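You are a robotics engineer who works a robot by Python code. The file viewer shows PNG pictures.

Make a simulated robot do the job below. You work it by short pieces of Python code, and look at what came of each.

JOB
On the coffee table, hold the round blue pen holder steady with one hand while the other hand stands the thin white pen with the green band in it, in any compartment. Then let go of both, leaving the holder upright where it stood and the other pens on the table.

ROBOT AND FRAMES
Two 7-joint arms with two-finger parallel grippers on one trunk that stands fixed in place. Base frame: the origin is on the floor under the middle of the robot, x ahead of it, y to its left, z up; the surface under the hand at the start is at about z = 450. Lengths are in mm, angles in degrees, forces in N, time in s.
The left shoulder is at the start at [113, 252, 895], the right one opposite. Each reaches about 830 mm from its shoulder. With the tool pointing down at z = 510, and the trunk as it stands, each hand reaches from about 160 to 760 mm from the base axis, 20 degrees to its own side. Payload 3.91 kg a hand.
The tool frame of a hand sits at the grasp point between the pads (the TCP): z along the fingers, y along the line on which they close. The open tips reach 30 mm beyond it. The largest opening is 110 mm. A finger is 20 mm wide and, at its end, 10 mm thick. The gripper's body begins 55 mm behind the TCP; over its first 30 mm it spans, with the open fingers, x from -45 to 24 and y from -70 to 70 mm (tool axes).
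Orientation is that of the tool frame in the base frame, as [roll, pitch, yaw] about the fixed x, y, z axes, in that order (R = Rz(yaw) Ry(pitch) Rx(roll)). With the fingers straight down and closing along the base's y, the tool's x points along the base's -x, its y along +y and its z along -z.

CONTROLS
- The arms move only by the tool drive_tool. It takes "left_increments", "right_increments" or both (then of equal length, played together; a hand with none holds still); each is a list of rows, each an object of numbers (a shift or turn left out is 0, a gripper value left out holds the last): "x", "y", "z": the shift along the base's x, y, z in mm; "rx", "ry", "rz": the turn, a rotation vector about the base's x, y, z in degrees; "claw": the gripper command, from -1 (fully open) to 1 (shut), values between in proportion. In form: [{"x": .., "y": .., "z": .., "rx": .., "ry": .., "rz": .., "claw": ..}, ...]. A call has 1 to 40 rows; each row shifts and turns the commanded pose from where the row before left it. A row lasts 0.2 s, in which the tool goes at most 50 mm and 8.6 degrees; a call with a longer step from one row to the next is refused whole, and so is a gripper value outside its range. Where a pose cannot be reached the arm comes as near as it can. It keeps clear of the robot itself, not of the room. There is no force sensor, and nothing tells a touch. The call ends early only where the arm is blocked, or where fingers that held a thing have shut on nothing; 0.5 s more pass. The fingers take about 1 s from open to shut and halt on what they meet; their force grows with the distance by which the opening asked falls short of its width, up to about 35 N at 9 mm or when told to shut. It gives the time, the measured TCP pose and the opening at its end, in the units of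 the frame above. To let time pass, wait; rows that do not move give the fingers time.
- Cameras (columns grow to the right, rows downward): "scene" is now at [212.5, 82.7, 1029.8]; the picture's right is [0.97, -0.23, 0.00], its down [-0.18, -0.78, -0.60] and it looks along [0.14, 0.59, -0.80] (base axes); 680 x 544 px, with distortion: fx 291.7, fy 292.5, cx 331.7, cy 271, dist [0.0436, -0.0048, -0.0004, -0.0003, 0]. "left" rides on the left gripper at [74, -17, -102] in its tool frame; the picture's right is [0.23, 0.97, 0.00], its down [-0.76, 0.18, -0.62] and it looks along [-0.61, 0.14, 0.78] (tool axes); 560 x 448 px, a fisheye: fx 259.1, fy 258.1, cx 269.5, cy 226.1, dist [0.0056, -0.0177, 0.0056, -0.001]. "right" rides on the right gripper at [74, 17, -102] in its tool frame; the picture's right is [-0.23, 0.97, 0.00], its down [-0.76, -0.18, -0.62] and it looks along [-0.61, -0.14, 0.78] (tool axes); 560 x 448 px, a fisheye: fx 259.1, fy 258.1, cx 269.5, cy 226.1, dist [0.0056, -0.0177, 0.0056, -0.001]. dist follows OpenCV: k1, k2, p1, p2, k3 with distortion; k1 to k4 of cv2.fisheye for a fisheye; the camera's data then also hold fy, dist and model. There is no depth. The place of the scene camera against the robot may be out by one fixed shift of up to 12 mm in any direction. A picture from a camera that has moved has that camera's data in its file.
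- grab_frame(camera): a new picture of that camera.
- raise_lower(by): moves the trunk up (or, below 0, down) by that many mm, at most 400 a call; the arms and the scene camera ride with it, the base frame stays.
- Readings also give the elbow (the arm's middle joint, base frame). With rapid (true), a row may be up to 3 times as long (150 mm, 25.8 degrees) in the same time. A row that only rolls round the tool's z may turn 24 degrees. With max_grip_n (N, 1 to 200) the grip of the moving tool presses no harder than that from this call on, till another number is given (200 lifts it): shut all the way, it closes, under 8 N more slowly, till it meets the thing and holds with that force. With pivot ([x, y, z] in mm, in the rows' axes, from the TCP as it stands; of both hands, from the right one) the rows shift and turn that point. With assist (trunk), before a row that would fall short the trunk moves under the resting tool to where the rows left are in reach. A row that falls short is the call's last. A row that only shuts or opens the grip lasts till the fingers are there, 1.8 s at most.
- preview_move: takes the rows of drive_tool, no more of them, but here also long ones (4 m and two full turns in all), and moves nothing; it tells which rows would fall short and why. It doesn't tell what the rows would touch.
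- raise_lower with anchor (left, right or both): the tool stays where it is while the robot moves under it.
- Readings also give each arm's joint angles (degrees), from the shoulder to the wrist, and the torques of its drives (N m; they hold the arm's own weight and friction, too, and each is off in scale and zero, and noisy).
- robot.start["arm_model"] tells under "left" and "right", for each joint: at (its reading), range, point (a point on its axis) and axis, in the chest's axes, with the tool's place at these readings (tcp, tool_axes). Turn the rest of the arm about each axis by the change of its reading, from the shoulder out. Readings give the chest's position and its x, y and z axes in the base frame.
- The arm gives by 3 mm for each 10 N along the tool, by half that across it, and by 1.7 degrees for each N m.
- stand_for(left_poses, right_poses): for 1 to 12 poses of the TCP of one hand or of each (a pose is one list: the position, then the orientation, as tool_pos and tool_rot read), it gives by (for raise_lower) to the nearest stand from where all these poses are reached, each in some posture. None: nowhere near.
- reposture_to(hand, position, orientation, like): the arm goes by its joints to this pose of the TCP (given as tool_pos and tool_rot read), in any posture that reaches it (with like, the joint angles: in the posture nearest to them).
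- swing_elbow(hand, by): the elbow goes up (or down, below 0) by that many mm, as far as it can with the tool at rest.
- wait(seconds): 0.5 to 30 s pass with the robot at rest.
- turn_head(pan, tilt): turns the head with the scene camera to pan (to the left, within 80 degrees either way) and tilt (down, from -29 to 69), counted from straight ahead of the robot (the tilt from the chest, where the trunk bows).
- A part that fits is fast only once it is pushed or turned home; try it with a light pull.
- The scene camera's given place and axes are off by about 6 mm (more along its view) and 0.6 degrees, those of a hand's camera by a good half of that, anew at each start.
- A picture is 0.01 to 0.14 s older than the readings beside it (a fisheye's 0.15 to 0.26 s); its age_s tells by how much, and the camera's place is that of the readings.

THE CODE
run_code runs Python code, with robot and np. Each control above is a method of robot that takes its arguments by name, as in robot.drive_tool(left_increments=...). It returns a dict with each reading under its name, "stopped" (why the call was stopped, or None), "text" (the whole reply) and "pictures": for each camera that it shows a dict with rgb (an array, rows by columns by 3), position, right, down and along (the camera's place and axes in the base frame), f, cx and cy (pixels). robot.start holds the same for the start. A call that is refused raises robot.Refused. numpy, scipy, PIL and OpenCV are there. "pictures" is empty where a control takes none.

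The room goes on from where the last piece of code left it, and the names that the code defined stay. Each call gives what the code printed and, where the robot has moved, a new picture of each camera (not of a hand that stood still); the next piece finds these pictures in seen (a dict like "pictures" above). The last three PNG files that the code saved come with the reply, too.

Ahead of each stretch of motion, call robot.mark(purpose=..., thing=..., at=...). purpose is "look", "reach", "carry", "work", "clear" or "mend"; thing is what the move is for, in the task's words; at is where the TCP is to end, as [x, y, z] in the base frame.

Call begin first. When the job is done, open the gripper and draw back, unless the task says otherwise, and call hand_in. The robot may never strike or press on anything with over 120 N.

Request:
begin()

```text
The code runs in /workdir/runs/start0.
clock: 0.0
left_tool_pos: [336.1, 351.0, 812.3]
left_tool_rot: [-179.9, 0.0, -180.0]
left_finger_gap: 110.1
left_joint angles: [36.3, 94.7, 28.9, 141.9, -68.1, 100.6, -124.6]
left_joint torques: [6.14, 11.6, 6.62, -2.45, 0.05, -0.06, 0.06]
left_elbow: [142.8, 582.3, 934.6]
right_tool_pos: [525.5, 49.4, 792.5]
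right_tool_rot: [179.9, 0.1, 180.0]
right_finger_gap: 109.9
right_joint angles: [135.3, 3.6, -79.8, 83.5, -87.3, 100.8, -99.4]
right_joint torques: [20.05, 0.7, 8.65, -0.93, -0.02, 0.13, 0.04]
right_elbow: [445.0, -243.9, 925.2]
trunk travel left (down, up): [-159.0, 356.0]
chest position: [97.7, -0.8, 908.8]
chest axes: [[0.7495, -0.0002, -0.662], [0.0002, 1.0, 0.0], [0.662, -0.0001, 0.7495]]
head pan, tilt: [76.8, 52.9]
at 0 s; pictures: scene, right, left
```

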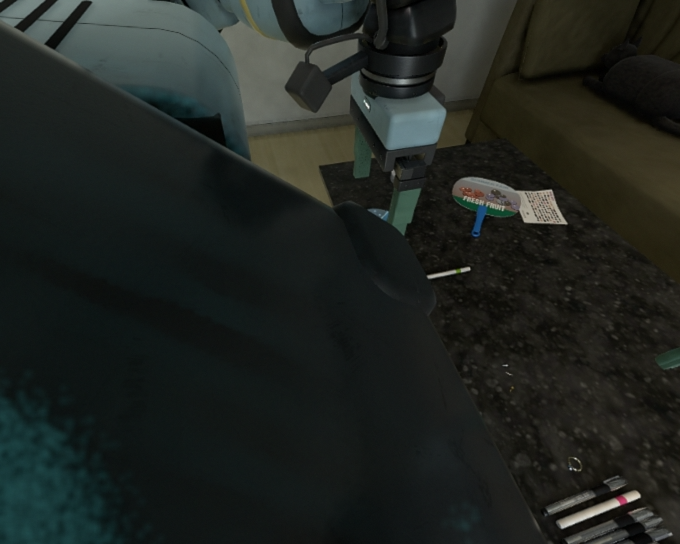

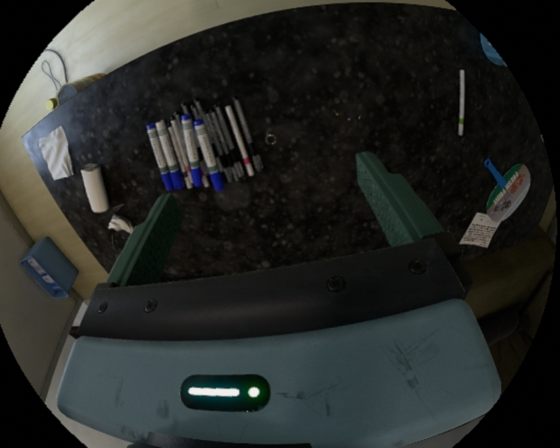

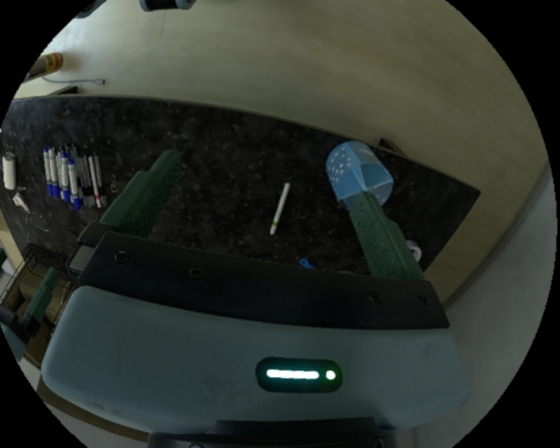

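```python
import cv2, json
from PIL import Image
print(robot.start.keys())
P0=robot.start['pictures']
for k,v in P0.items():
    print(k,{a:(b if a!='rgb' else b.shape) for a,b in v.items()})
print(robot.start['arm_model'])
def save(p,name,box=None,s=2,g=0.7):
    im=p['rgb']
    if box: im=im[box[1]:box[3],box[0]:box[2]]
    im=(255*(im/255.)**g).astype(np.uint8)
    im=cv2.resize(im,None,fx=s,fy=s,interpolation=cv2.INTER_CUBIC)
    Image.fromarray(im).save(name)
save(P0['left'],'a.png',(240,110,450,290),5)
save(P0['right'],'b.png',(380,0,560,260),4)
save(P0['scene'],'c.png',(320,130,600,320),4)
```

```text
dict_keys(['stopped', 'text', 'clock', 'left_tool_pos', 'left_tool_rot', 'left_finger_gap', 'left_joint angles', 'left_joint torques', 'left_elbow', 'right_tool_pos', 'right_tool_rot', 'right_finger_gap', 'right_joint angles', 'right_joint torques', 'right_elbow', 'trunk travel left (down, up)', 'chest position', 'chest axes', 'head pan, tilt', 'pictures', 'arm_model'])
scene {'position': array([ 212.5,   82.7, 1029.8]), 'right': array([ 0.9733, -0.2294,  0.    ]), 'down': array([-0.1829, -0.7761, -0.6036]), 'along': array([ 0.1385,  0.5875, -0.7973]), 'f': 291.7, 'cx': 331.7, 'cy': 271.0, 'fy': 292.5, 'dist': array([ 0.0436, -0.0048, -0.0004, -0.0003,  0.    ]), 'model': 'radial', 'age_s': 0.094, 'rgb': (544, 680, 3)}
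right {'position': array([450.4,  66.5, 893.6]), 'right': array([ 0.2276,  0.9737, -0.0012]), 'down': array([ 0.7619, -0.1774,  0.6229]), 'along': array([ 0.6063, -0.1427, -0.7823]), 'f': 259.1, 'cx': 269.5, 'cy': 226.1, 'fy': 258.1, 'dist': array([ 0.0056, -0.0177,  0.0056, -0.001 ]), 'model': 'fisheye', 'age_s': 0.22, 'rgb': (448, 560, 3)}
left {'position': array([262.4, 334.8, 914.7]), 'right': array([-2.269e-01,  9.740e-01, -5.000e-04]), 'down': array([0.7622, 0.1778, 0.6224]), 'along': array([ 0.6063,  0.1409, -0.7827]), 'f': 259.1, 'cx': 269.5, 'cy': 226.1, 'fy': 258.1, 'dist': array([ 0.0056, -0.0177,  0.0056, -0.001 ]), 'model': 'fisheye', 'age_s': 0.191, 'rgb': (448, 560, 3)}
{'left': {'at': [36.33, 94.69, 28.95, 141.92, -68.09, 100.61, -124.58], 'range': [[-66.0, 170.0], [-23.0, 147.0], [-147.0, 147.0], [2.0, 144.0], [-164.0, 164.0], [-115.0, 115.0], [-172.0, 172.0]], 'point': [[20.0, 182.0, 0.0], [20.0, 252.0, 0.0], [15.2, 351.5, 6.6], [16.4, 582.5, 49.1], [54.6, 520.5, 121.7], [116.6, 351.5, 227.7], [153.0, 351.5, 186.5]], 'axis': [[0.0, -1.0, 0.0], [0.8056, 0.0, 0.5924], [0.0485, -0.9966, -0.0659], [0.9066, 0.0716, -0.4159], [-0.2967, 0.809, -0.5075], [0.6167, 0.568, 0.545], [-0.6621, -0.0003, 0.7495]], 'slides': [False, False, False, False, False, False, False], 'tcp': [242.4, 351.5, 85.3], 'tool_axes': [[-0.7495, -0.0006, -0.6621], [-0.0006, 1.0, -0.0002], [0.6621, 0.0003, -0.7495]]}, 'right': {'at': [135.26, 3.59, -79.82, 83.55, -87.33, 100.77, -99.43], 'range': [[-66.0, 170.0], [-23.0, 147.0], [-147.0, 147.0], [2.0, 144.0], [-164.0, 164.0], [-115.0, 115.0], [-172.0, 172.0]], 'point': [[20.0, -182.0, 0.0], [20.0, -252.0, 0.0], [90.1, -258.2, 70.8], [251.3, -243.4, 241.0], [272.3, -153.3, 285.8], [271.7, 49.2, 337.4], [308.1, 49.2, 296.1]], 'axis': [[0.0,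 -1.0, 0.0], [0.7104, 0.0, -0.7038], [0.7025, -0.0626, 0.709], [-0.707, -0.1764, 0.6849], [-0.0028, 0.9691, 0.2468], [-0.7395, 0.1642, -0.6529], [0.6619, 0.0, -0.7496]], 'slides': [False, False, False, False, False, False, False], 'tcp': [397.4, 49.2, 194.9], 'tool_axes': [[-0.7496, 0.0003, -0.6619], [0.0003, 1.0, 0.0002], [0.6619, 0.0, -0.7496]]}}
at 0 s; pictures: a.png, b.png, c.png
```

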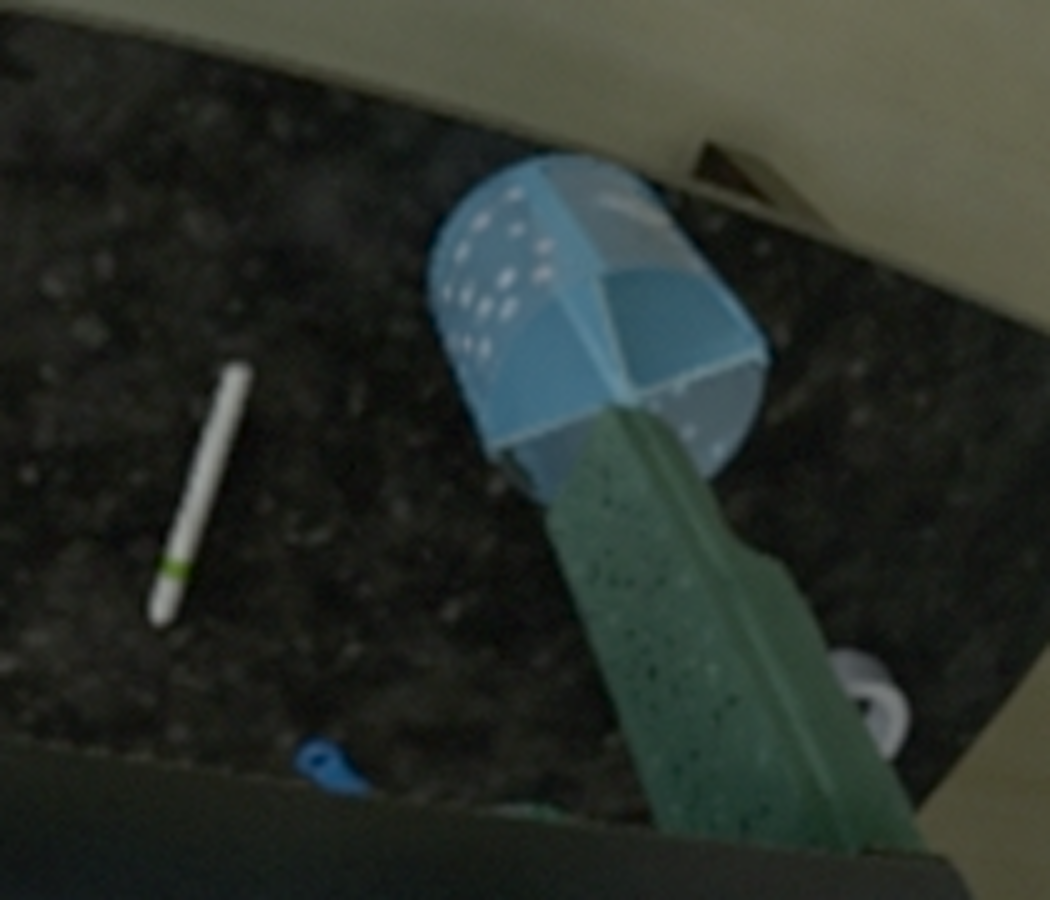

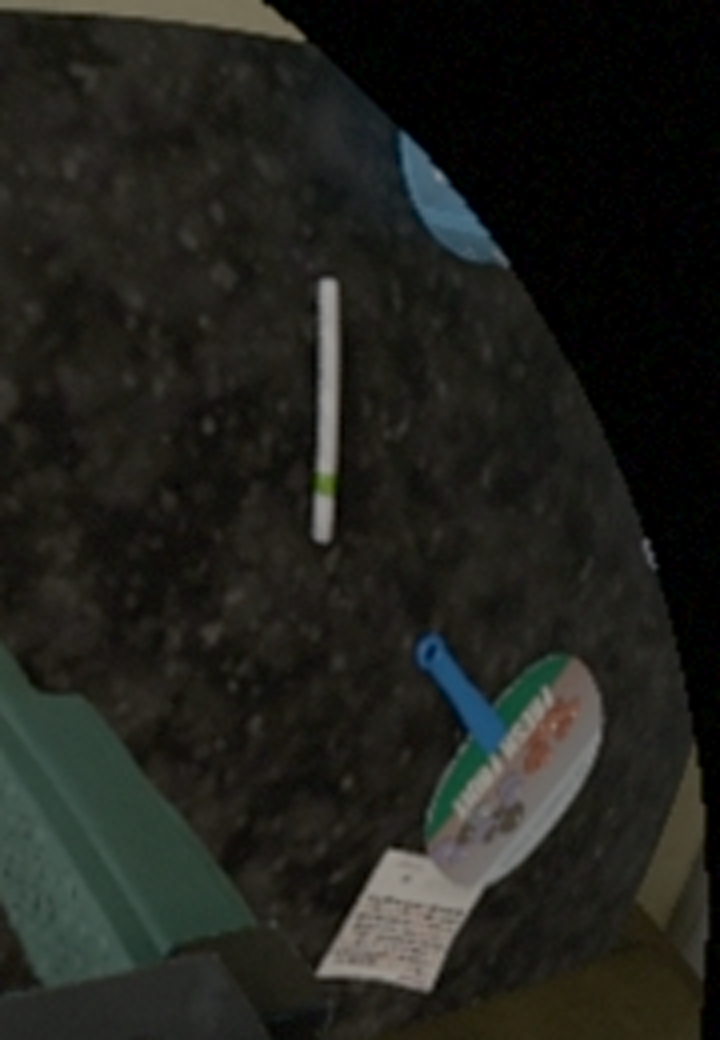

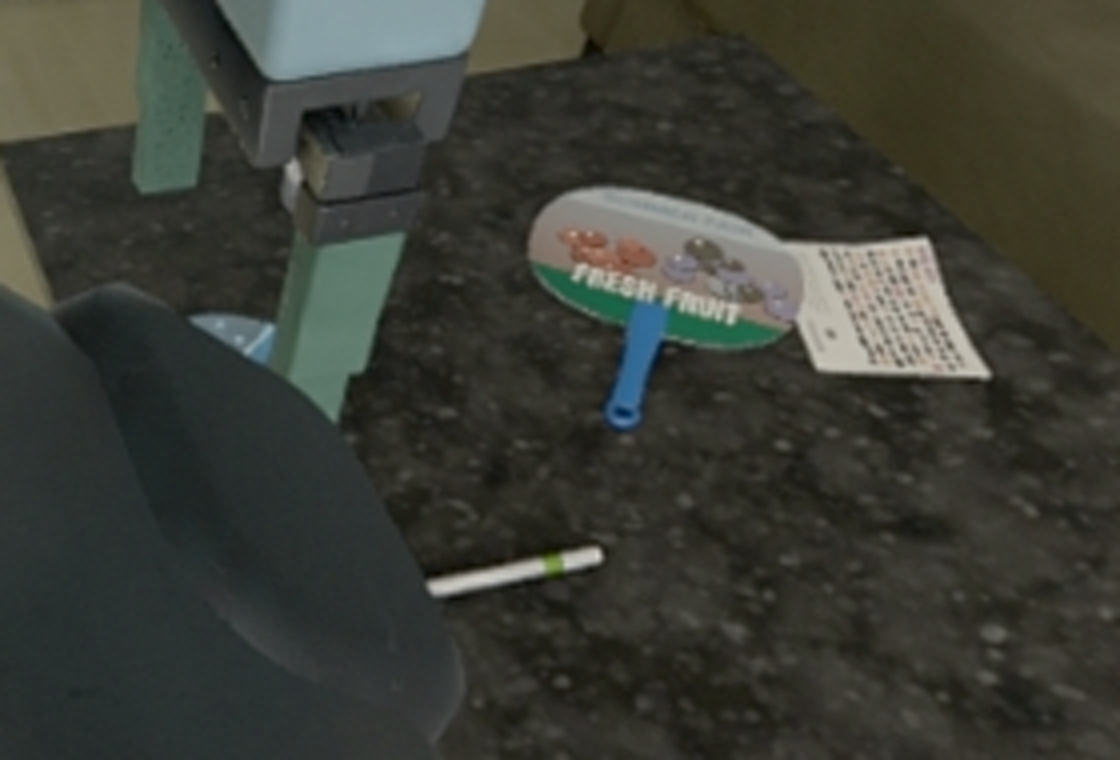

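```python
from scipy.spatial.transform import Rotation as Rot
np.set_printoptions(precision=2,suppress=True)
def Kof(p): return np.array([[p['f'],0,p['cx']],[0,p['fy'],p['cy']],[0,0,1.]])
def ray(p,u,v):
    pt=np.array([[[u,v]]],float)
    if p['model']=='fisheye': n=cv2.fisheye.undistortPoints(pt,Kof(p),np.array(p['dist'],float))[0,0]
    else: n=cv2.undistortPoints(pt,Kof(p),np.array(p['dist'],float))[0,0]
    d=n[0]*np.array(p['right'])+n[1]*np.array(p['down'])+np.array(p['along'])
    return np.array(p['position'],float),d/np.linalg.norm(d)
def onz(p,u,v,z):
    o,d=ray(p,u,v); return o+d*(z-o[2])/d[2]
def proj(p,X):
    X=np.atleast_2d(X).astype(float)-p['position']
    C=np.stack([X@p['right'],X@p['down'],X@p['along']],1)
    if p['model']=='fisheye':
        r=np.hypot(C[:,0],C[:,1]); th=np.arctan2(r,C[:,2]); k=p['dist']
        td=th*(1+k[0]*th**2+k[1]*th**4+k[2]*th**6+k[3]*th**8)
        return np.stack([p['cx']+p['f']*td*C[:,0]/r,p['cy']+p['fy']*td*C[:,1]/r],1)
    return cv2.projectPoints(C,np.zeros(3),np.zeros(3),Kof(p),np.array(p['dist'],float))[0][:,0]
def tri(rs):
    A=np.zeros((3,3));b=np.zeros(3)
    for o,d in rs:
        M=np.eye(3)-np.outer(d,d);A+=M;b+=M@o
    X=np.linalg.solve(A,b)
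    return X,[round(float(np.linalg.norm(np.cross(X-o,d))),1) for o,d in rs]
def px(x,y,box,s): return (box[0]+(x+.5)/s-.5, box[1]+(y+.5)/s-.5)
L=lambda x,y:px(x,y,(240,110),5); R=lambda x,y:px(x,y,(380,0),4); S=lambda x,y:px(x,y,(320,130),4)
pl,pr,ps=P0['left'],P0['right'],P0['scene']
print('near end',tri([ray(pl,*L(238,364)),ray(pr,*R(328,279))]))
print('far end',tri([ray(pl,*L(159,626)),ray(pr,*R(322,544)),ray(ps,*S(604,555))]))
print('band',tri([ray(pl,*L(175,570)),ray(pr,*R(324,485)),ray(ps,*S(554,565))]))
print('fan hole',tri([ray(pl,*L(319,762)),ray(pr,*R(430,652)),ray(ps,*S(623,413))]))
for z in (450,455):
  print(z,onz(pl,*L(238,364),z),onz(pl,*L(159,626),z),onz(pr,*R(328,279),z),onz(pr,*R(322,544),z),onz(ps,*S(604,555),z))
for z in (450,530,550,560):
  print(z,[onz(pl,*L(*q),z) for q in [(492,447),(766,355),(628,398),(535,170),(432,275)]])
print('edge',[onz(pl,*q,450) for q in [(60,96),(170,101),(280,120),(400,152),(480,191),(440,250)]])
print('tape',onz(pl,*L(865,710),460))
```

```text
near end (array([503.48, 428.08, 450.4 ]), [0.8, 0.8])
far end (array([646.15, 430.27, 453.67]), [2.6, 2.9, 5.1])
band (array([613.21, 430.05, 452.58]), [3.0, 3.3, 5.9])
fan hole (array([721.64, 536.02, 451.07]), [4.4, 3.9, 7.7])
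450 [502.85 427.68 450.  ] [646.95 428.78 450.  ] [504.2  429.13 450.  ] [647.94 429.74 450.  ] [651.38 438.54 450.  ]
455 [500.26 426.68 455.  ] [642.81 427.76 455.  ] [503.59 425.04 455.  ] [645.72 425.65 455.  ] [647.59 435.47 455.  ]
450 [array([515.22, 546.  , 450.  ]), array([437.79, 650.84, 450.  ]), array([475.92, 596.46, 450.  ]), array([390.28, 516.78, 450.  ]), array([444.48, 492.12, 450.  ])]
530 [array([471.7 , 509.64, 530.  ]), array([407.6 , 596.44, 530.  ]), array([439.16, 551.42, 530.  ]), array([368.26, 485.45, 530.  ]), array([413.14, 465.04, 530.  ])]
550 [array([460.81, 500.55, 550.  ]), array([400.05, 582.83, 550.  ]), array([429.97, 540.15, 550.  ]), array([362.76, 477.62, 550.  ]), array([405.3 , 458.27, 550.  ])]
560 [array([455.37, 496.01, 560.  ]), array([396.28, 576.03, 560.  ]), array([425.38, 534.52, 560.  ]), array([360.01, 473.7 , 560.  ]), array([401.38, 454.88, 560.  ])]
edge [array([376.12, -99.96, 450.  ]), array([378.17, 174.9 , 450.  ]), array([378.91, 381.2 , 450.  ]), array([370.98, 635.52, 450.  ]), array([380.3 , 932.73, 450.  ]), array([596.04, 930.35, 450.  ])]
tape [612.77 820.58 460.  ]
at 0 s; pictures: none, as the robot has not moved
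```

```python
fr=[robot.grab_frame(camera='left')['pictures']['left'] for i in range(8)]
avg=dict(fr[0]); avg['rgb']=np.mean([f['rgb'] for f in fr],0)
save(avg,'a.png',(315,130,415,230),10)
fs=[robot.grab_frame(camera='scene')['pictures']['scene'] for i in range(4)]
avs=dict(fs[0]); avs['rgb']=np.mean([f['rgb'] for f in fs],0)
save(avs,'b.png',(350,190,410,240),14)
print(fr[-1]['position'])
```

```text
[262.4 334.8 914.7]
at 0 s; pictures: a.png, b.png
```

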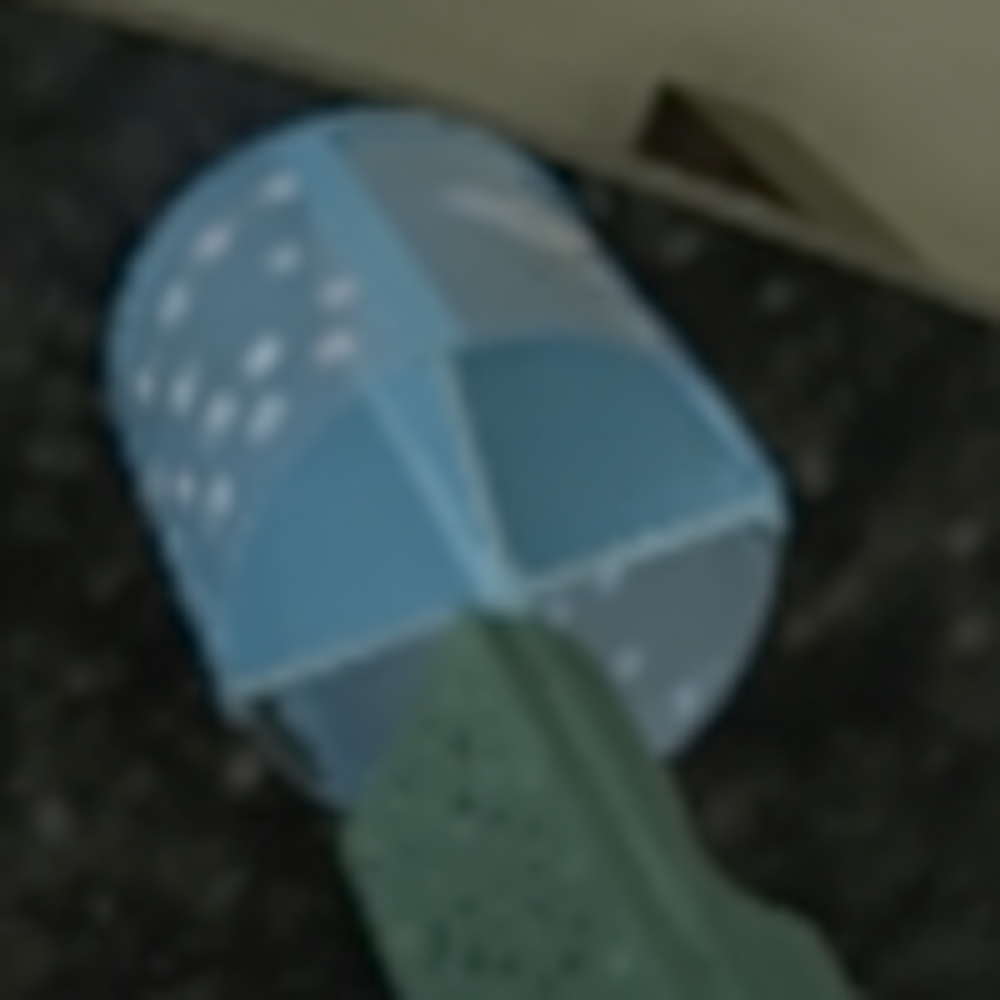

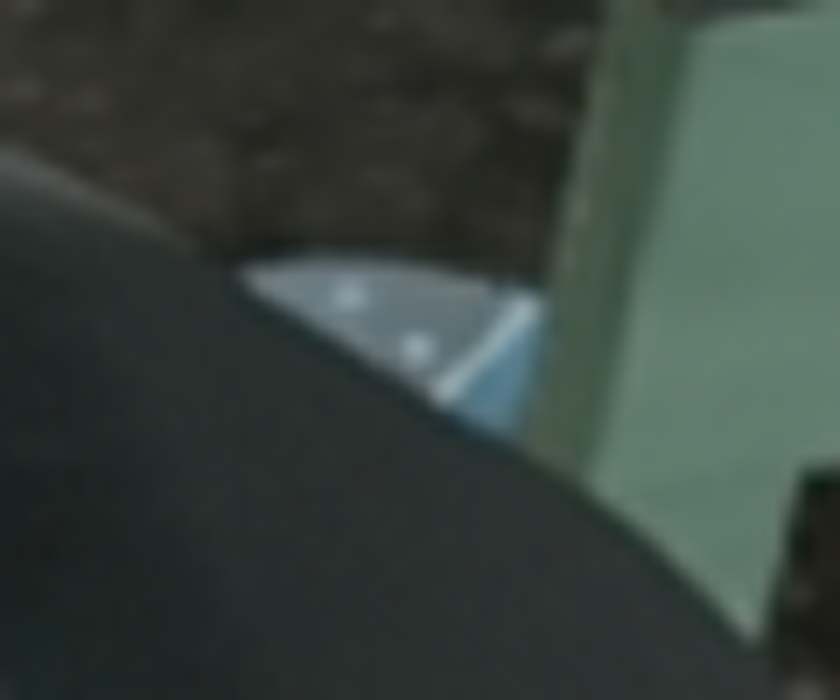

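```python
from scipy.optimize import least_squares
L2=lambda x,y:px(x,y,(315,130),10)
base=[L2(*q) for q in [(108,350),(130,265),(190,190),(270,135),(370,108),(460,122),(530,160)]]
top=[L2(*q) for q in [(228,700),(222,620),(260,510),(350,405),(460,348),(560,335),(660,352),(788,510),(775,620),(730,705),(680,755),(335,805),(270,770)]]
baseR=[R(400,160),R(410,205),R(440,245),R(480,262)]
topS=[px(x,y,(350,190),14) for x,y in [(250,268),(340,256),(440,268),(530,292)]]
def res(q):
    cx,cy,r,h=q
    e=[np.hypot(*(onz(pl,*b,450)[:2]-[cx,cy]))-r for b in base]
    e+=[np.hypot(*(onz(pl,*b,450+h)[:2]-[cx,cy]))-r for b in top]
    return e
s=least_squares(res,[430,540,50,100]);print(s.x,s.fun)
cx,cy,r,h=s.x
print([np.hypot(*(onz(pr,*b,450)[:2]-[cx,cy]))-r for b in baseR])
print([np.hypot(*(onz(ps,*b,450+h)[:2]-[cx,cy]))-r for b in topS])
print([onz(pl,*L2(*q),450+h) for q in [(228,700),(780,503),(500,595),(370,385),(445,350)]])
```

```text
[429.31 540.23  50.81 102.92] [ 0.96  0.56 -0.8  -0.7   0.23  0.46  1.25  1.29  0.55 -0.6  -0.67 -0.68
 -0.84  0.08  0.93  0.1  -0.26 -1.03 -1.74  0.92]
[np.float64(2.93888809650705), np.float64(6.082187119572652), np.float64(5.005310078137498), np.float64(5.287644812308436)]
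[np.float64(8.267853436339358), np.float64(8.244861788842776), np.float64(6.69370492079824), np.float64(6.526175997570903)]
[array([460.55, 498.53, 552.92]), array([397.77, 579.68, 552.92]), array([428.68, 537.24, 552.92]), array([398.57, 499.53, 552.92]), array([389.25, 509.26, 552.92])]
at 0 s; pictures: none, as the robot has not moved
```

```python
def RfromZX(z,xhint):
    z=np.array(z,float);z/=np.linalg.norm(z)
    x=np.array(xhint,float);x-=z*(x@z);x/=np.linalg.norm(x)
    return np.stack([x,np.cross(z,x),z],1)
def rpy(Rm): return [float(a) for a in Rot.from_matrix(Rm).as_euler('xyz',degrees=True)]
def Rof(e): return Rot.from_euler('xyz',e,degrees=True).as_matrix()
def dirv(az,dn): 
    a,d=np.radians([az,dn]); return np.array([np.cos(a)*np.cos(d),np.sin(a)*np.cos(d),-np.sin(d)])
def pose(p,Rm): return [float(a) for a in p]+rpy(Rm)
HC=np.array([429.3,540.2])
import time
t=time.time()
r_=robot.stand_for(right_poses=[pose([423,521,520],RfromZX(dirv(73,15),[0,0,1]))]);print(r_,time.time()-t)
for back in (0,20,40,60,80,120):
    z=dirv(73,15);p=np.r_[HC,525]-z*back
    print(back,p,robot.stand_for(right_poses=[pose(p,RfromZX(z,[0,0,1]))])['text'])
```

```text
{'stopped': None, 'text': 'by: None', 'by': None, 'pictures': {}} 0.045108795166015625
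0 [429.3 540.2 525. ] by: None
20 [423.65 521.73 530.18] by: None
40 [418.   503.25 535.35] by: None
60 [412.36 484.78 540.53] by: None
80 [406.71 466.3  545.71] by: None
120 [395.41 429.35 556.06] by: None
at 0 s; pictures: scene
```

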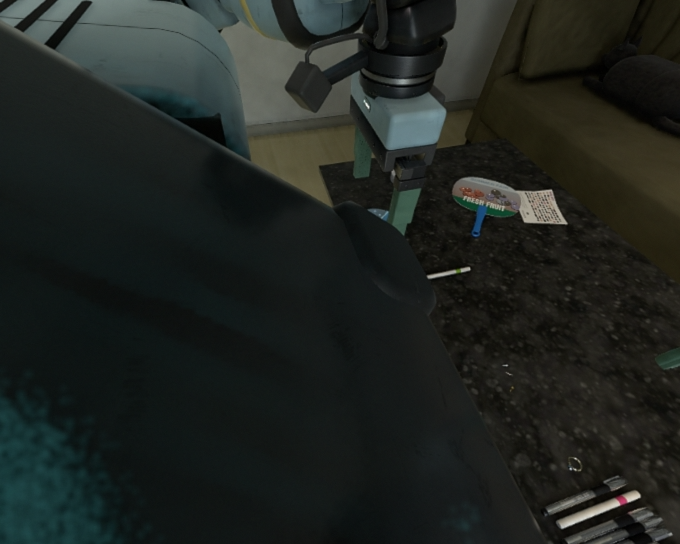

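```python
for y in (500,460,420,380,340,300,250,200):
  out=[]
  for az in (45,65,85):
    for dn in (0,20,40):
      for xs in (1,-1):
        b=robot.stand_for(right_poses=[pose([420,y,540],RfromZX(dirv(az,dn),[0,0,xs]))])['by']
        if b is not None: out.append((az,dn,xs,b))
  print(y,out)
print(robot.preview_move(right_increments=[{'x':-100,'y':300,'z':-150,'rx':60}])['text'])
print(robot.preview_move(right_increments=[{'x':-100,'y':450,'z':-150,'rx':70}])['text'])
```

```text
code6:7: UserWarning: Gimbal lock detected. Setting third angle to zero since it is not possible to uniquely determine all angles.
  b=robot.stand_for(right_poses=[pose([420,y,540],RfromZX(dirv(az,dn),[0,0,xs]))])['by']
500 []
460 []
420 []
380 []
340 [(65, 0, 1, -100.0), (65, 20, 1, 0.0), (65, 20, -1, -100.0), (85, 0, 1, -100.0), (85, 0, -1, -100.0), (85, 20, 1, -100.0), (85, 20, -1, -100.0)]
300 [(45, 0, 1, -100.0), (45, 20, 1, -100.0), (65, 0, 1, -100.0), (65, 0, -1, -100.0), (65, 20, 1, -100.0), (65, 20, -1, -100.0), (65, 40, 1, -100.0), (65, 40, -1, -100.0), (85, 0, 1, -100.0), (85, 0, -1, -100.0), (85, 20, 1, -100.0), (85, 20, -1, -100.0), (85, 40, 1, -100.0), (85, 40, -1, -100.0)]
250 [(45, 0, 1, -100.0), (45, 20, 1, 0.0), (45, 20, -1, 0.0), (45, 40, 1, 0.0), (45, 40, -1, 0.0), (65, 0, 1, -100.0), (65, 0, -1, -100.0), (65, 20, 1, 0.0), (65, 20, -1, 0.0), (65, 40, 1, 0.0), (65, 40, -1, 0.0), (85, 0, 1, -100.0), (85, 0, -1, -100.0), (85, 20, 1, -100.0), (85, 20, -1, -100.0), (85, 40, 1, 0.0), (85, 40, -1, 0.0)]
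200 [(45, 0, 1, 0.0), (45, 0, -1, 100.0), (45, 20, 1, 0.0), (45, 20, -1, 0.0), (45, 40, 1, 0.0), (45, 40, -1, 0.0), (65, 0, 1, 0.0), (65, 0, -1, 0.0), (65, 20, 1, 0.0), (65, 20, -1, 0.0), (65, 40, 1, 0.0), (65, 40, -1, 0.0), (85, 0, 1, -100.0), (85, 0, -1, -100.0), (85, 20, 1, 0.0), (85, 20, -1, 0.0), (85, 40, 1, 0.0), (85, 40, -1, 0.0)]
right hand would fall short: row 1 (row 1: the arm would meet the robot's body; short by 5.0 mm and 1.0 degrees; no clear posture reaches the last pose from here; it does with the tool turned by [15.0, 0.0, 0.0] degrees about the base axes; with assist the robot looks for a place from which the rows are in reach)
right hand would fall short: row 1 (row 1: the arm would meet the robot's body; short by 247.0 mm and 36.0 degrees; no clear posture reaches the last pose from here; with assist the robot looks for a place from which the rows are in reach)
at 0 s; pictures: scene
```

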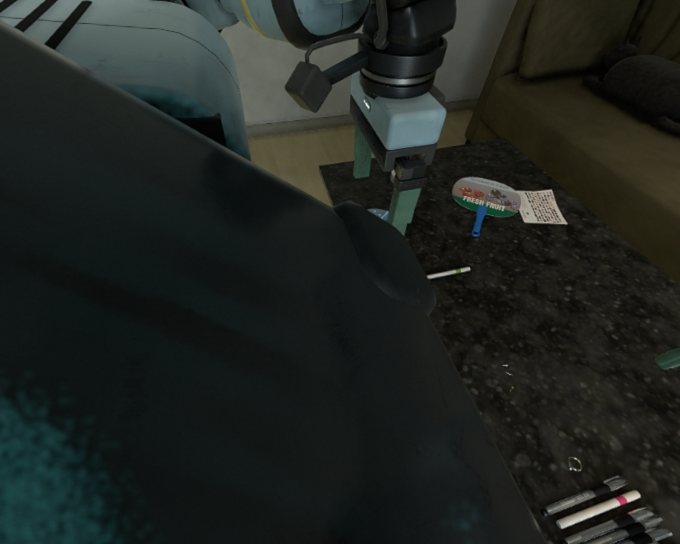

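```python
import warnings; warnings.filterwarnings('ignore')
AM=robot.start['arm_model']
def fk(side,q,chest=None):
    m=AM[side]; Rm=np.eye(3); t=np.zeros(3); pts=[]
    for a0,a,p,ax in zip(m['at'],q,m['point'],m['axis']):
        p=np.array(p);ax=np.array(ax)/np.linalg.norm(ax)
        pts.append(Rm@p+t)
        Rj=Rot.from_rotvec(ax*np.radians(a-a0)).as_matrix()
        t=Rm@(p-Rj@p)+t; Rm=Rm@Rj
    P=Rm@np.array(m['tcp'])+t; Rt=Rm@np.array(m['tool_axes']).T
    cp,ca=chest or (np.array(robot.start['chest position']),np.array(robot.start['chest axes']).T)
    return ca@P+cp, ca@Rt, np.array(pts)@ca.T+cp
print(fk('right',AM['right']['at']))
from scipy.optimize import minimize
best=max((minimize(lambda q:-fk('right',q)[0][1],np.array(AM['right']['at'])+np.random.randn(7)*10,bounds=AM['right']['range']) for i in range(3)),key=lambda s:-s.fun)
print(best.x,fk('right',best.x)[0])
for x in (380,430,480,530):
  for z in (530,600,680):
    out=None
    for y in range(420,290,-10):
      for az,dn in ((90,0),(80,0),(85,10),(75,10),(80,20),(70,20)):
        b=robot.stand_for(right_poses=[pose([x,y,z],RfromZX(dirv(az,dn+.1),[0,0,1]))])['by']
        if b is not None: out=(y,az,dn,b);break
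      if out:break
    print(x,z,out)
```

```text
(array([524.58,  48.3 , 791.8 ]), array([[-1.,  0., -0.],
       [ 0.,  1., -0.],
       [ 0., -0., -1.]]), array([[ 112.65, -182.8 ,  895.56],
       [ 112.64, -252.8 ,  895.56],
       [ 212.05, -259.03,  902.22],
       [ 445.54, -244.27,  923.07],
       [ 490.96, -154.18,  942.74],
       [ 524.71,   48.31,  981.82],
       [ 524.65,   48.31,  926.76]]))
[ 170.    -23.    -89.41   72.41 -164.      5.35  -96.52] [ 343.06  403.49 1079.24]
380 530 (370, 90, 0, -100.0)
380 600 (370, 90, 0, -100.0)
380 680 (370, 90, 0, 0.0)
430 530 (370, 80, 0, -100.0)
430 600 (370, 90, 0, -100.0)
430 680 (370, 80, 0, 0.0)
480 530 (360, 80, 0, -100.0)
480 600 (360, 90, 0, -100.0)
480 680 (360, 90, 0, -100.0)
530 530 (340, 80, 0, -100.0)
530 600 (350, 80, 0, -100.0)
530 680 (350, 90, 0, -100.0)
at 0 s; pictures: scene
```

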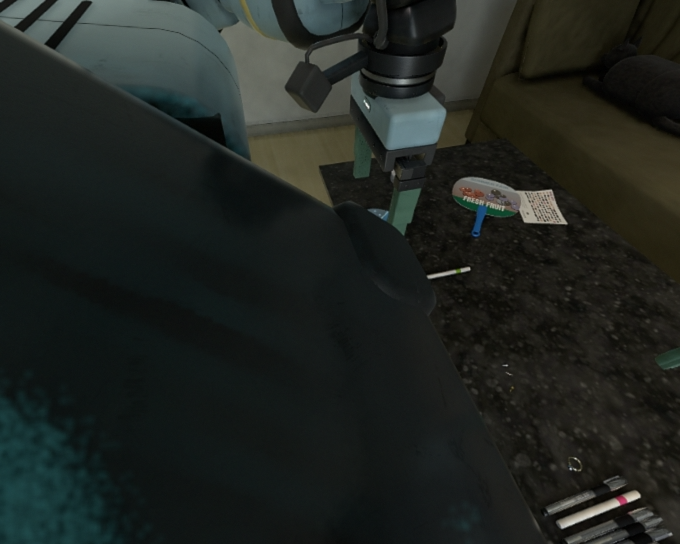

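```python
ST=robot.start
def cur(side): return np.array(ST[side+'_tool_pos'],float),Rof(ST[side+'_tool_rot'])
def row(p0,R0,p1,R1,claw=None):
    d=np.array(p1,float)-p0; rv=Rot.from_matrix(R1@R0.T).as_rotvec(degrees=True)
    r=dict(x=float(d[0]),y=float(d[1]),z=float(d[2]),rx=float(rv[0]),ry=float(rv[1]),rz=float(rv[2]))
    if claw is not None: r['claw']=float(claw)
    return r
def longrows(side,wps):
    p,Rm=cur(side);rows=[]
    for p1,R1 in wps:
        rows.append(row(p,Rm,p1,R1));p,Rm=np.array(p1,float),R1
    return rows
RD=RfromZX([0,0,-1],[-1,0,0])
UP=lambda az,dn:RfromZX(dirv(az,dn),[0,0,1])
for azl in (-30,-45,-60,-75):
  for azr in (65,75):
    RLh=UP(azl,0); RLg=UP(azl,30); RR=UP(azr,20)
    penH=np.array([470,290,660.])
    hg=np.r_[HC,530]-12*dirv(azl,0); sh=np.array([20,-205,0.])
    Lw=[([595,429,540],RD),([595,429,482],RD),([590,420,600],RD),(penH-25*RLh[:,2],RLh),(penH-25*RLh[:,2],RLh),(penH-100*RLh[:,2],RLh),(hg-90*RLg[:,2]+[0,0,70],RLg),(hg-90*RLg[:,2],RLg),(hg,RLg),(hg+sh,RLg),(hg+sh,RLg),(hg+sh,RLg)]
    pr0,Rr0=cur('right'); rg=penH+[0,0,80]-10*RR[:,2]; ri=np.r_[HC,582]+sh+[0,-28,0]-10*RR[:,2]
    Rw=[(pr0,Rr0)]*3+[(rg-80*RR[:,2],RR)]+[(rg,RR)]*6+[(ri+[0,0,120],RR),(ri,RR)]
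    print(azl,azr,robot.preview_move(left_increments=longrows('left',Lw),right_increments=longrows('right',Rw))['text'])
```

```text
-30 65 left hand would fall short: row 4, 5, 6 (row 4: joint 1, 7 at its end (1 is at the shoulder); short by 39.0 mm and 32.0 degrees; another posture of the arm reaches the last pose; with assist the robot looks for a place from which the rows are in reach)
right hand would fall short: row 11, 12 (row 11: joint 5 at its end (1 is at the shoulder); short by 24.0 mm and 0.0 degrees; another posture of the arm reaches the last pose; with assist the robot looks for a place from which the rows are in reach)
-30 75 left hand would fall short: row 4, 5, 6 (row 4: joint 1, 7 at its end (1 is at the shoulder); short by 39.0 mm and 32.0 degrees; another posture of the arm reaches the last pose; with assist the robot looks for a place from which the rows are in reach)
-45 65 left hand would fall short: row 4, 5 (row 4: joint 1, 7 at its end (1 is at the shoulder); short by 7.0 mm and 6.0 degrees; another posture of the arm reaches the last pose; with assist the robot looks for a place from which the rows are in reach)
right hand would fall short: row 11, 12 (row 11: joint 5 at its end (1 is at the shoulder); short by 13.0 mm and 1.0 degrees; another posture of the arm reaches the last pose; with assist the robot looks for a place from which the rows are in reach)
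-45 75 left hand would fall short: row 4, 5 (row 4: joint 1, 7 at its end (1 is at the shoulder); short by 7.0 mm and 6.0 degrees; another posture of the arm reaches the last pose; with assist the robot looks for a place from which the rows are in reach)
-60 65 right hand would fall short: row 11, 12 (row 11: joint 5 at its end (1 is at the shoulder); short by 24.0 mm and 0.0 degrees; another posture of the arm reaches the last pose; with assist the robot looks for a place from which the rows are in reach)
-60 75 every row is in reach
-75 65 right hand would fall short: row 11, 12 (row 11: joint 5 at its end (1 is at the shoulder); short by 22.0 mm and 0.0 degrees; another posture of the arm reaches the last pose; with assist the robot looks for a place from which the rows are in reach)
-75 75 every row is in reach
at 0 s; pictures: scene
```

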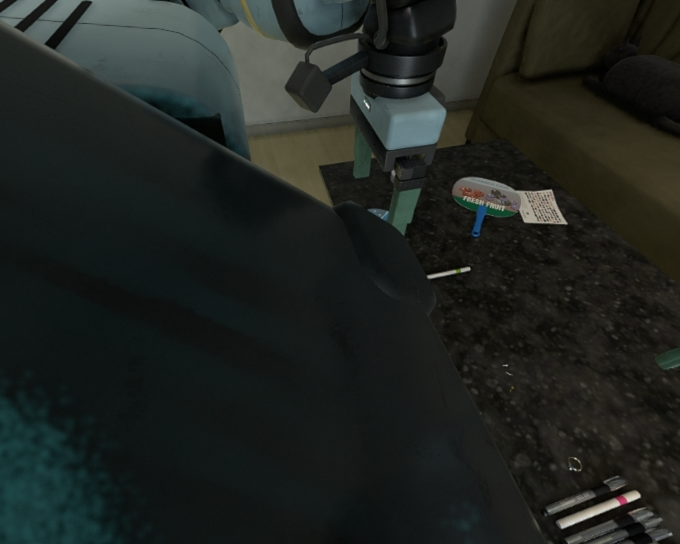

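```python
from scipy.spatial.transform import Slerp
from math import comb
def gap2claw(g): return 1-2*g/110.
def bez(ctrl,s):
    n=len(ctrl)-1
    return sum(comb(n,i)*s**i*(1-s)**(n-i)*np.array(c,float) for i,c in enumerate(ctrl))
def ease(n,k=2):
    w=np.array([min(1,(i+1)/(k+1),(n-i)/(k+1)) for i in range(n)]);return np.r_[0,np.cumsum(w)/w.sum()].clip(0,1)
def win(s,w): return float(np.clip((s-w[0])/(w[1]-w[0]),0,1))
def mk(side,n,p1,R1=None,via=(),gap=None,rw=(0,1),gw=(0,1),pw=(0,1),frm=None):
    p0,R0=frm or cur(side); R1=R0 if R1 is None else R1
    sl=Slerp([0,1],Rot.from_matrix([R0,R1])); g0=min(110,ST[side+'_finger_gap'])
    rows=[];pp,RR_=p0,R0;pts=[]
    for s in ease(n)[1:]:
        p=bez([p0,*via,p1],win(s,pw));Rm=sl(win(s,rw)).as_matrix()
        rows.append(row(pp,RR_,p,Rm,None if gap is None or s<=gw[0] else np.clip(gap2claw(g0+(gap-g0)*win(s,gw)),-1,1)));pp,RR_=p,Rm;pts.append((p,Rm))
    return rows,pts
def okrows(rows,v,w=8.3): return all(np.linalg.norm([r['x'],r['y'],r['z']])<=v and np.linalg.norm([r['rx'],r['ry'],r['rz']])<=w for r in rows)
def plan(v=40,**sp):
    for n in range(1,41):
        out={s:mk(s,n,**a) for s,a in sp.items()}
        if all(okrows(o[0],v) for o in out.values()): 
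            global PTS; PTS={s:o[1] for s,o in out.items()}
            return {s+'_increments':o[0] for s,o in out.items()}
    raise Exception('too long')
def go(rows,**kw):
    global ST
    ST={**ST,**robot.drive_tool(**rows,**kw)}
    print('rows',len(list(rows.values())[0]),'stopped',ST['stopped'])
    for s in('left','right'): print(s,ST[s+'_tool_pos'],ST[s+'_tool_rot'],ST[s+'_finger_gap'],ST[s+'_joint angles'],ST[s+'_elbow'])
    return ST
robot.mark(purpose='reach',thing='thin white pen with the green band',at=[595,429,482])
rows=plan(left=dict(p1=[485,400,660],R1=RD,gap=44))
print(robot.preview_move(**rows)['text'])
r1=go(rows)
```

```text
every row is in reach
rows 8 stopped None
left [485.8, 398.8, 660.2] [-179.8, 0.1, 179.9] 44.3 [-4.1, 117.5, 25.5, 113.4, -80.4, 61.5, -142.6] [250.1, 539.3, 992.5]
right [525.5, 49.4, 792.6] [179.9, 0.1, 180.0] 109.9 [135.3, 3.6, -79.8, 83.6, -87.3, 100.8, -99.4] [445.0, -243.9, 925.2]
at 2 s; pictures: scene, left
```

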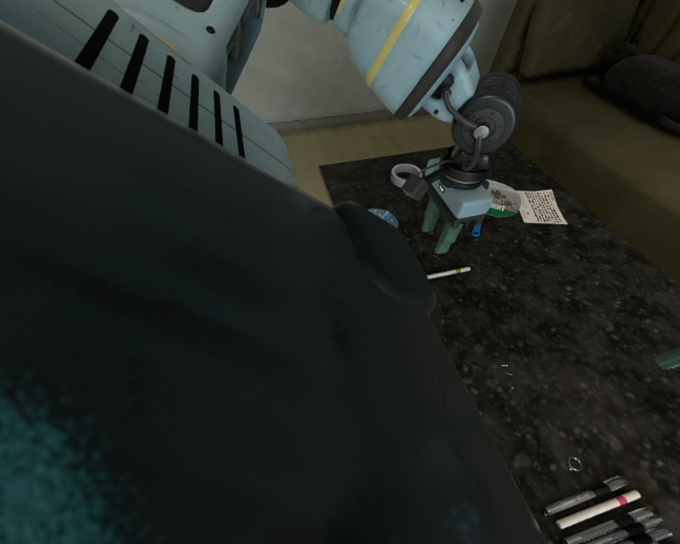

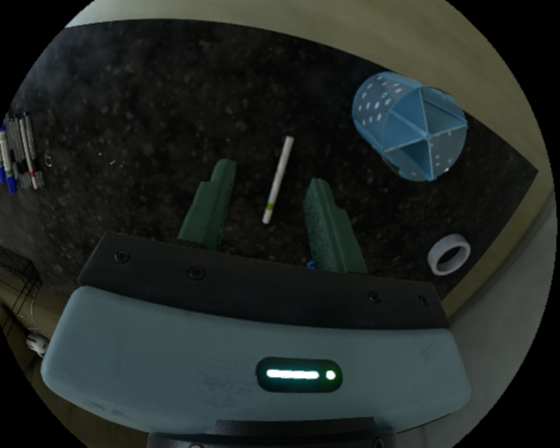

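```python
def snap(cam,n=6):
    fr=[robot.grab_frame(camera=cam)['pictures'][cam] for i in range(n)]
    a=dict(fr[-1]); a['rgb']=np.mean([f['rgb'] for f in fr],0); return a
pl1=snap('left'); ps1=snap('scene')
save(pl1,'a.png',(345,60,475,190),8)
save(pl1,'b.png',(210,120,340,240),8)
save(ps1,'c.png',(355,195,415,245),14)
print(ST['chest position'],ST['chest axes'],pl1['position'])
```

```text
[97.6, -0.8, 908.8] [[0.7496, 0.0, -0.6619], [0.0, 1.0, 0.0001], [0.6619, -0.0001, 0.7496]] [411.  381.4 762.7]
at 2 s; pictures: a.png, b.png, c.png
```

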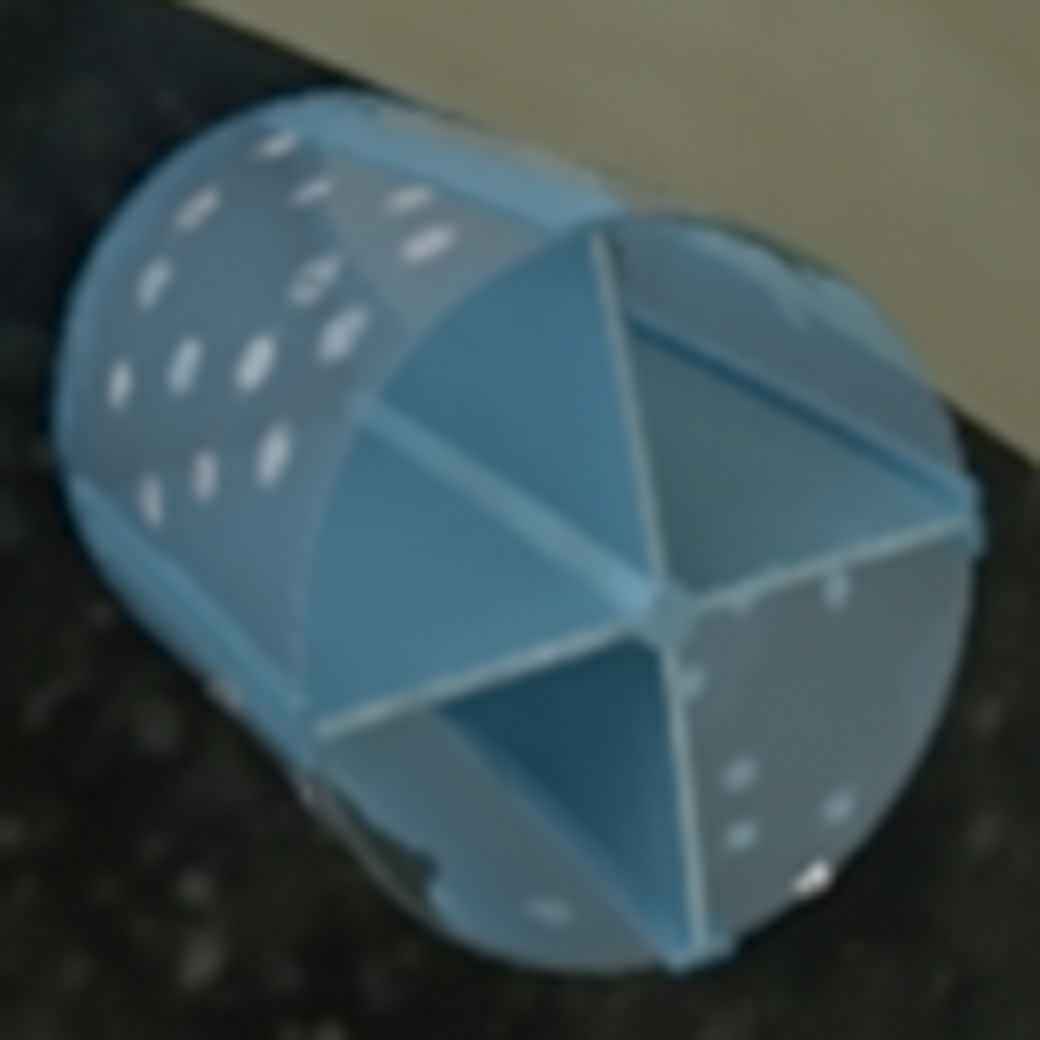

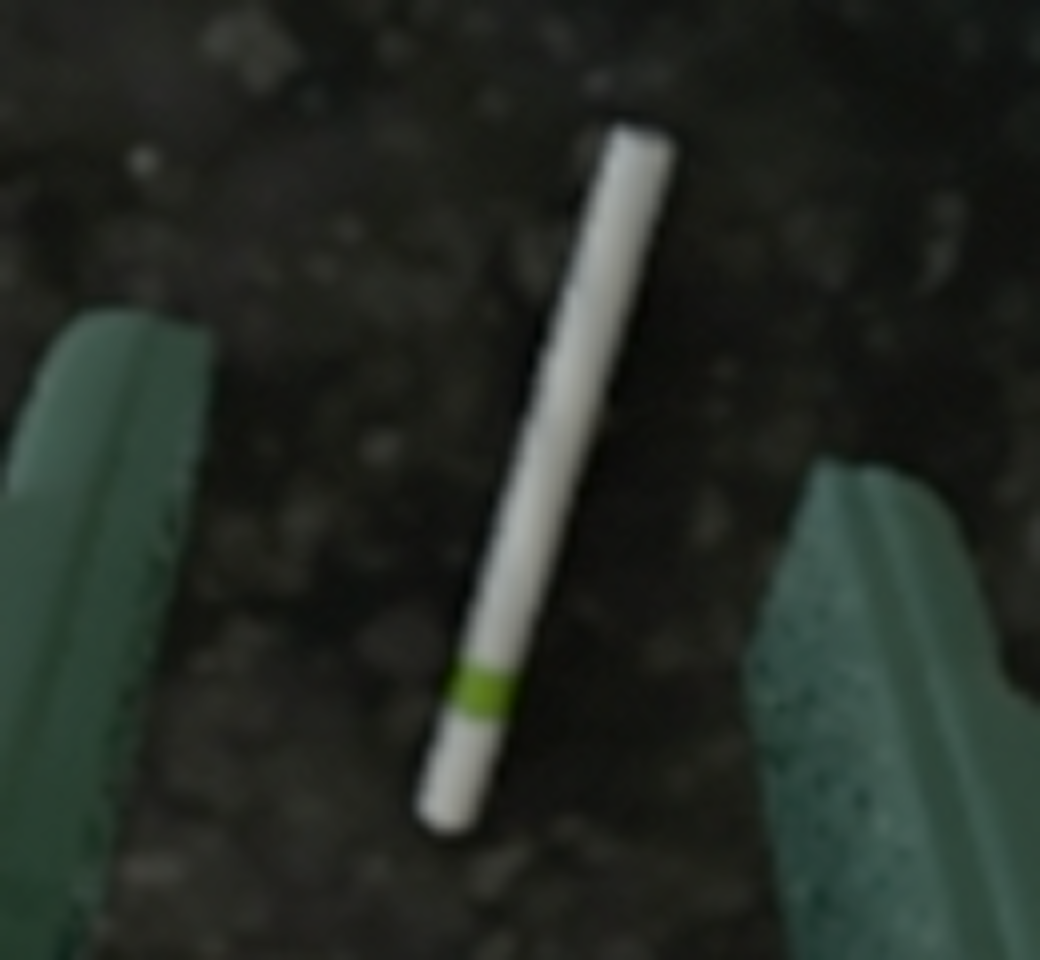

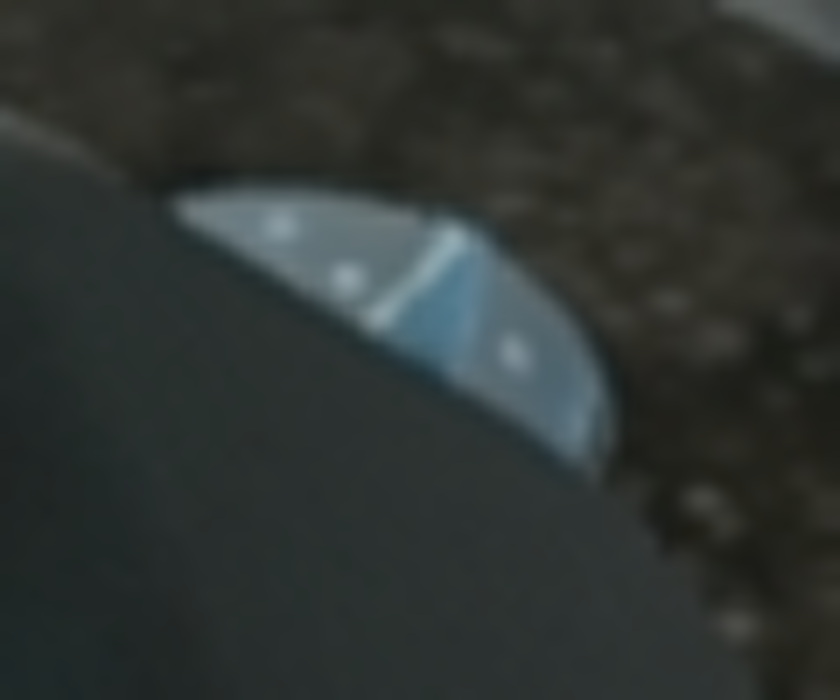

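```python
A=lambda x,y:px(x,y,(345,60),8); B=lambda x,y:px(x,y,(210,120),8)
print('hub',tri([ray(pl,*L2(500,597)),ray(pl1,*A(666,617))]))
print('d1',tri([ray(pl,*L2(228,700)),ray(pl1,*A(315,735))]))
print('d2',tri([ray(pl,*L2(778,503)),ray(pl1,*A(972,520))]))
print('near',tri([ray(pl,*L(238,364)),ray(pl1,*B(645,132))]))
print('far',tri([ray(pl,*L(159,626)),ray(pl1,*B(441,832))]))
print('band',tri([ray(pl,*L(175,570)),ray(pl1,*B(483,692))]))
print('dia',np.linalg.norm(onz(pl1,*B(564,290),455)-onz(pl1,*B(631,308),455)))
top1=[A(*q) for q in [(540,238),(430,318),(360,410),(315,540),(305,680),(350,840),(440,935),(560,974),(650,966),(780,920),(880,825),(950,700),(975,590),(945,410),(860,293),(760,238),(670,214)]]
base1=[A(*q) for q in [(330,92),(230,115),(140,190),(75,300),(55,410),(70,505)]]
def res(q):
    cx,cy,r,zt,rb=q
    e=[np.hypot(*(onz(pl,*b,450)[:2]-[cx,cy]))-rb for b in base]+[np.hypot(*(onz(pl1,*b,450)[:2]-[cx,cy]))-rb for b in base1]
    e+=[np.hypot(*(onz(pl,*b,zt)[:2]-[cx,cy]))-r for b in top]+[np.hypot(*(onz(pl1,*b,zt)[:2]-[cx,cy]))-r for b in top1]
    return e
s=least_squares(res,[430,540,50,550,50]);print(s.x,s.fun)
for q in [(315,735),(972,520),(597,228),(700,958),(666,617)]:
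    X=onz(pl1,*A(*q),s.x[3]);d=X[:2]-s.x[:2];print(X,np.hypot(*d),np.degrees(np.arctan2(d[1],d[0])))
# table height by texture match
def ortho(p,xs,ys,z):
    G=np.stack(np.meshgrid(xs,ys,indexing='ij'),-1).reshape(-1,2)
    uv=proj(p,np.c_[G,np.full(len(G),z)]).reshape(len(xs),len(ys),2).astype(np.float32)
    return cv2.remap(p['rgb'].astype(np.float32),uv[...,0],uv[...,1],cv2.INTER_CUBIC)
def hp(a): a=a.mean(2);return cv2.GaussianBlur(a,(0,0),1.2)-cv2.GaussianBlur(a,(0,0),8)
def sweep(pa,pb,xs,ys,zs):
    return [(z,round(float(np.corrcoef(hp(ortho(pa,xs,ys,z)).ravel(),hp(ortho(pb,xs,ys,z)).ravel())[0,1]),2)) for z in zs]
print(sweep(avg,pl1,np.arange(400,500.),np.arange(280,415.),range(440,461,2)))
```

```text
hub (array([436.26, 546.63, 540.05]), [1.9, 1.9])
d1 (array([467.36, 505.06, 542.43]), [1.7, 1.7])
d2 (array([404.4 , 590.92, 537.64]), [1.2, 1.2])
near (array([516.27, 433.62, 423.85]), [0.7, 0.7])
far (array([690.69, 438.58, 398.22]), [1.0, 1.0])
band (array([656.1 , 439.42, 392.51]), [0.3, 0.3])
dia 11.23775175600868
[436.39 548.44  52.43 539.93  58.01] [ 0.22  2.36  2.53  2.86  2.6   0.55 -1.55 -2.62 -1.03 -1.35 -1.2  -1.31
 -2.05  1.57  1.22  0.52  0.8   0.86  0.61  1.3   1.16 -0.28 -1.06 -2.07
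 -2.38  0.73 -0.46 -0.58 -0.43 -1.02 -0.85  0.28  0.89  0.81  0.25  1.48
  0.92  0.83  0.7  -0.68 -1.65 -2.31 -1.16]
[468.8  508.38 539.93] 51.52416029740651 -51.02212882502689
[404.96 590.26 539.93] 52.31618328373676 126.93523398367951
[396.24 517.42 539.93] 50.73968499524639 -142.30995859859667
[478.98 581.03 539.93] 53.62949044576835 37.42647769199683
[437.18 548.94 539.93] 0.9293925257763949 32.74907572404216
[(440, 0.69), (442, 0.6), (444, 0.51), (446, 0.41), (448, 0.32), (450, 0.24), (452, 0.16), (454, 0.1), (456, 0.05), (458, 0.0), (460, -0.03)]
at 2 s; pictures: none, as the robot has not moved
```

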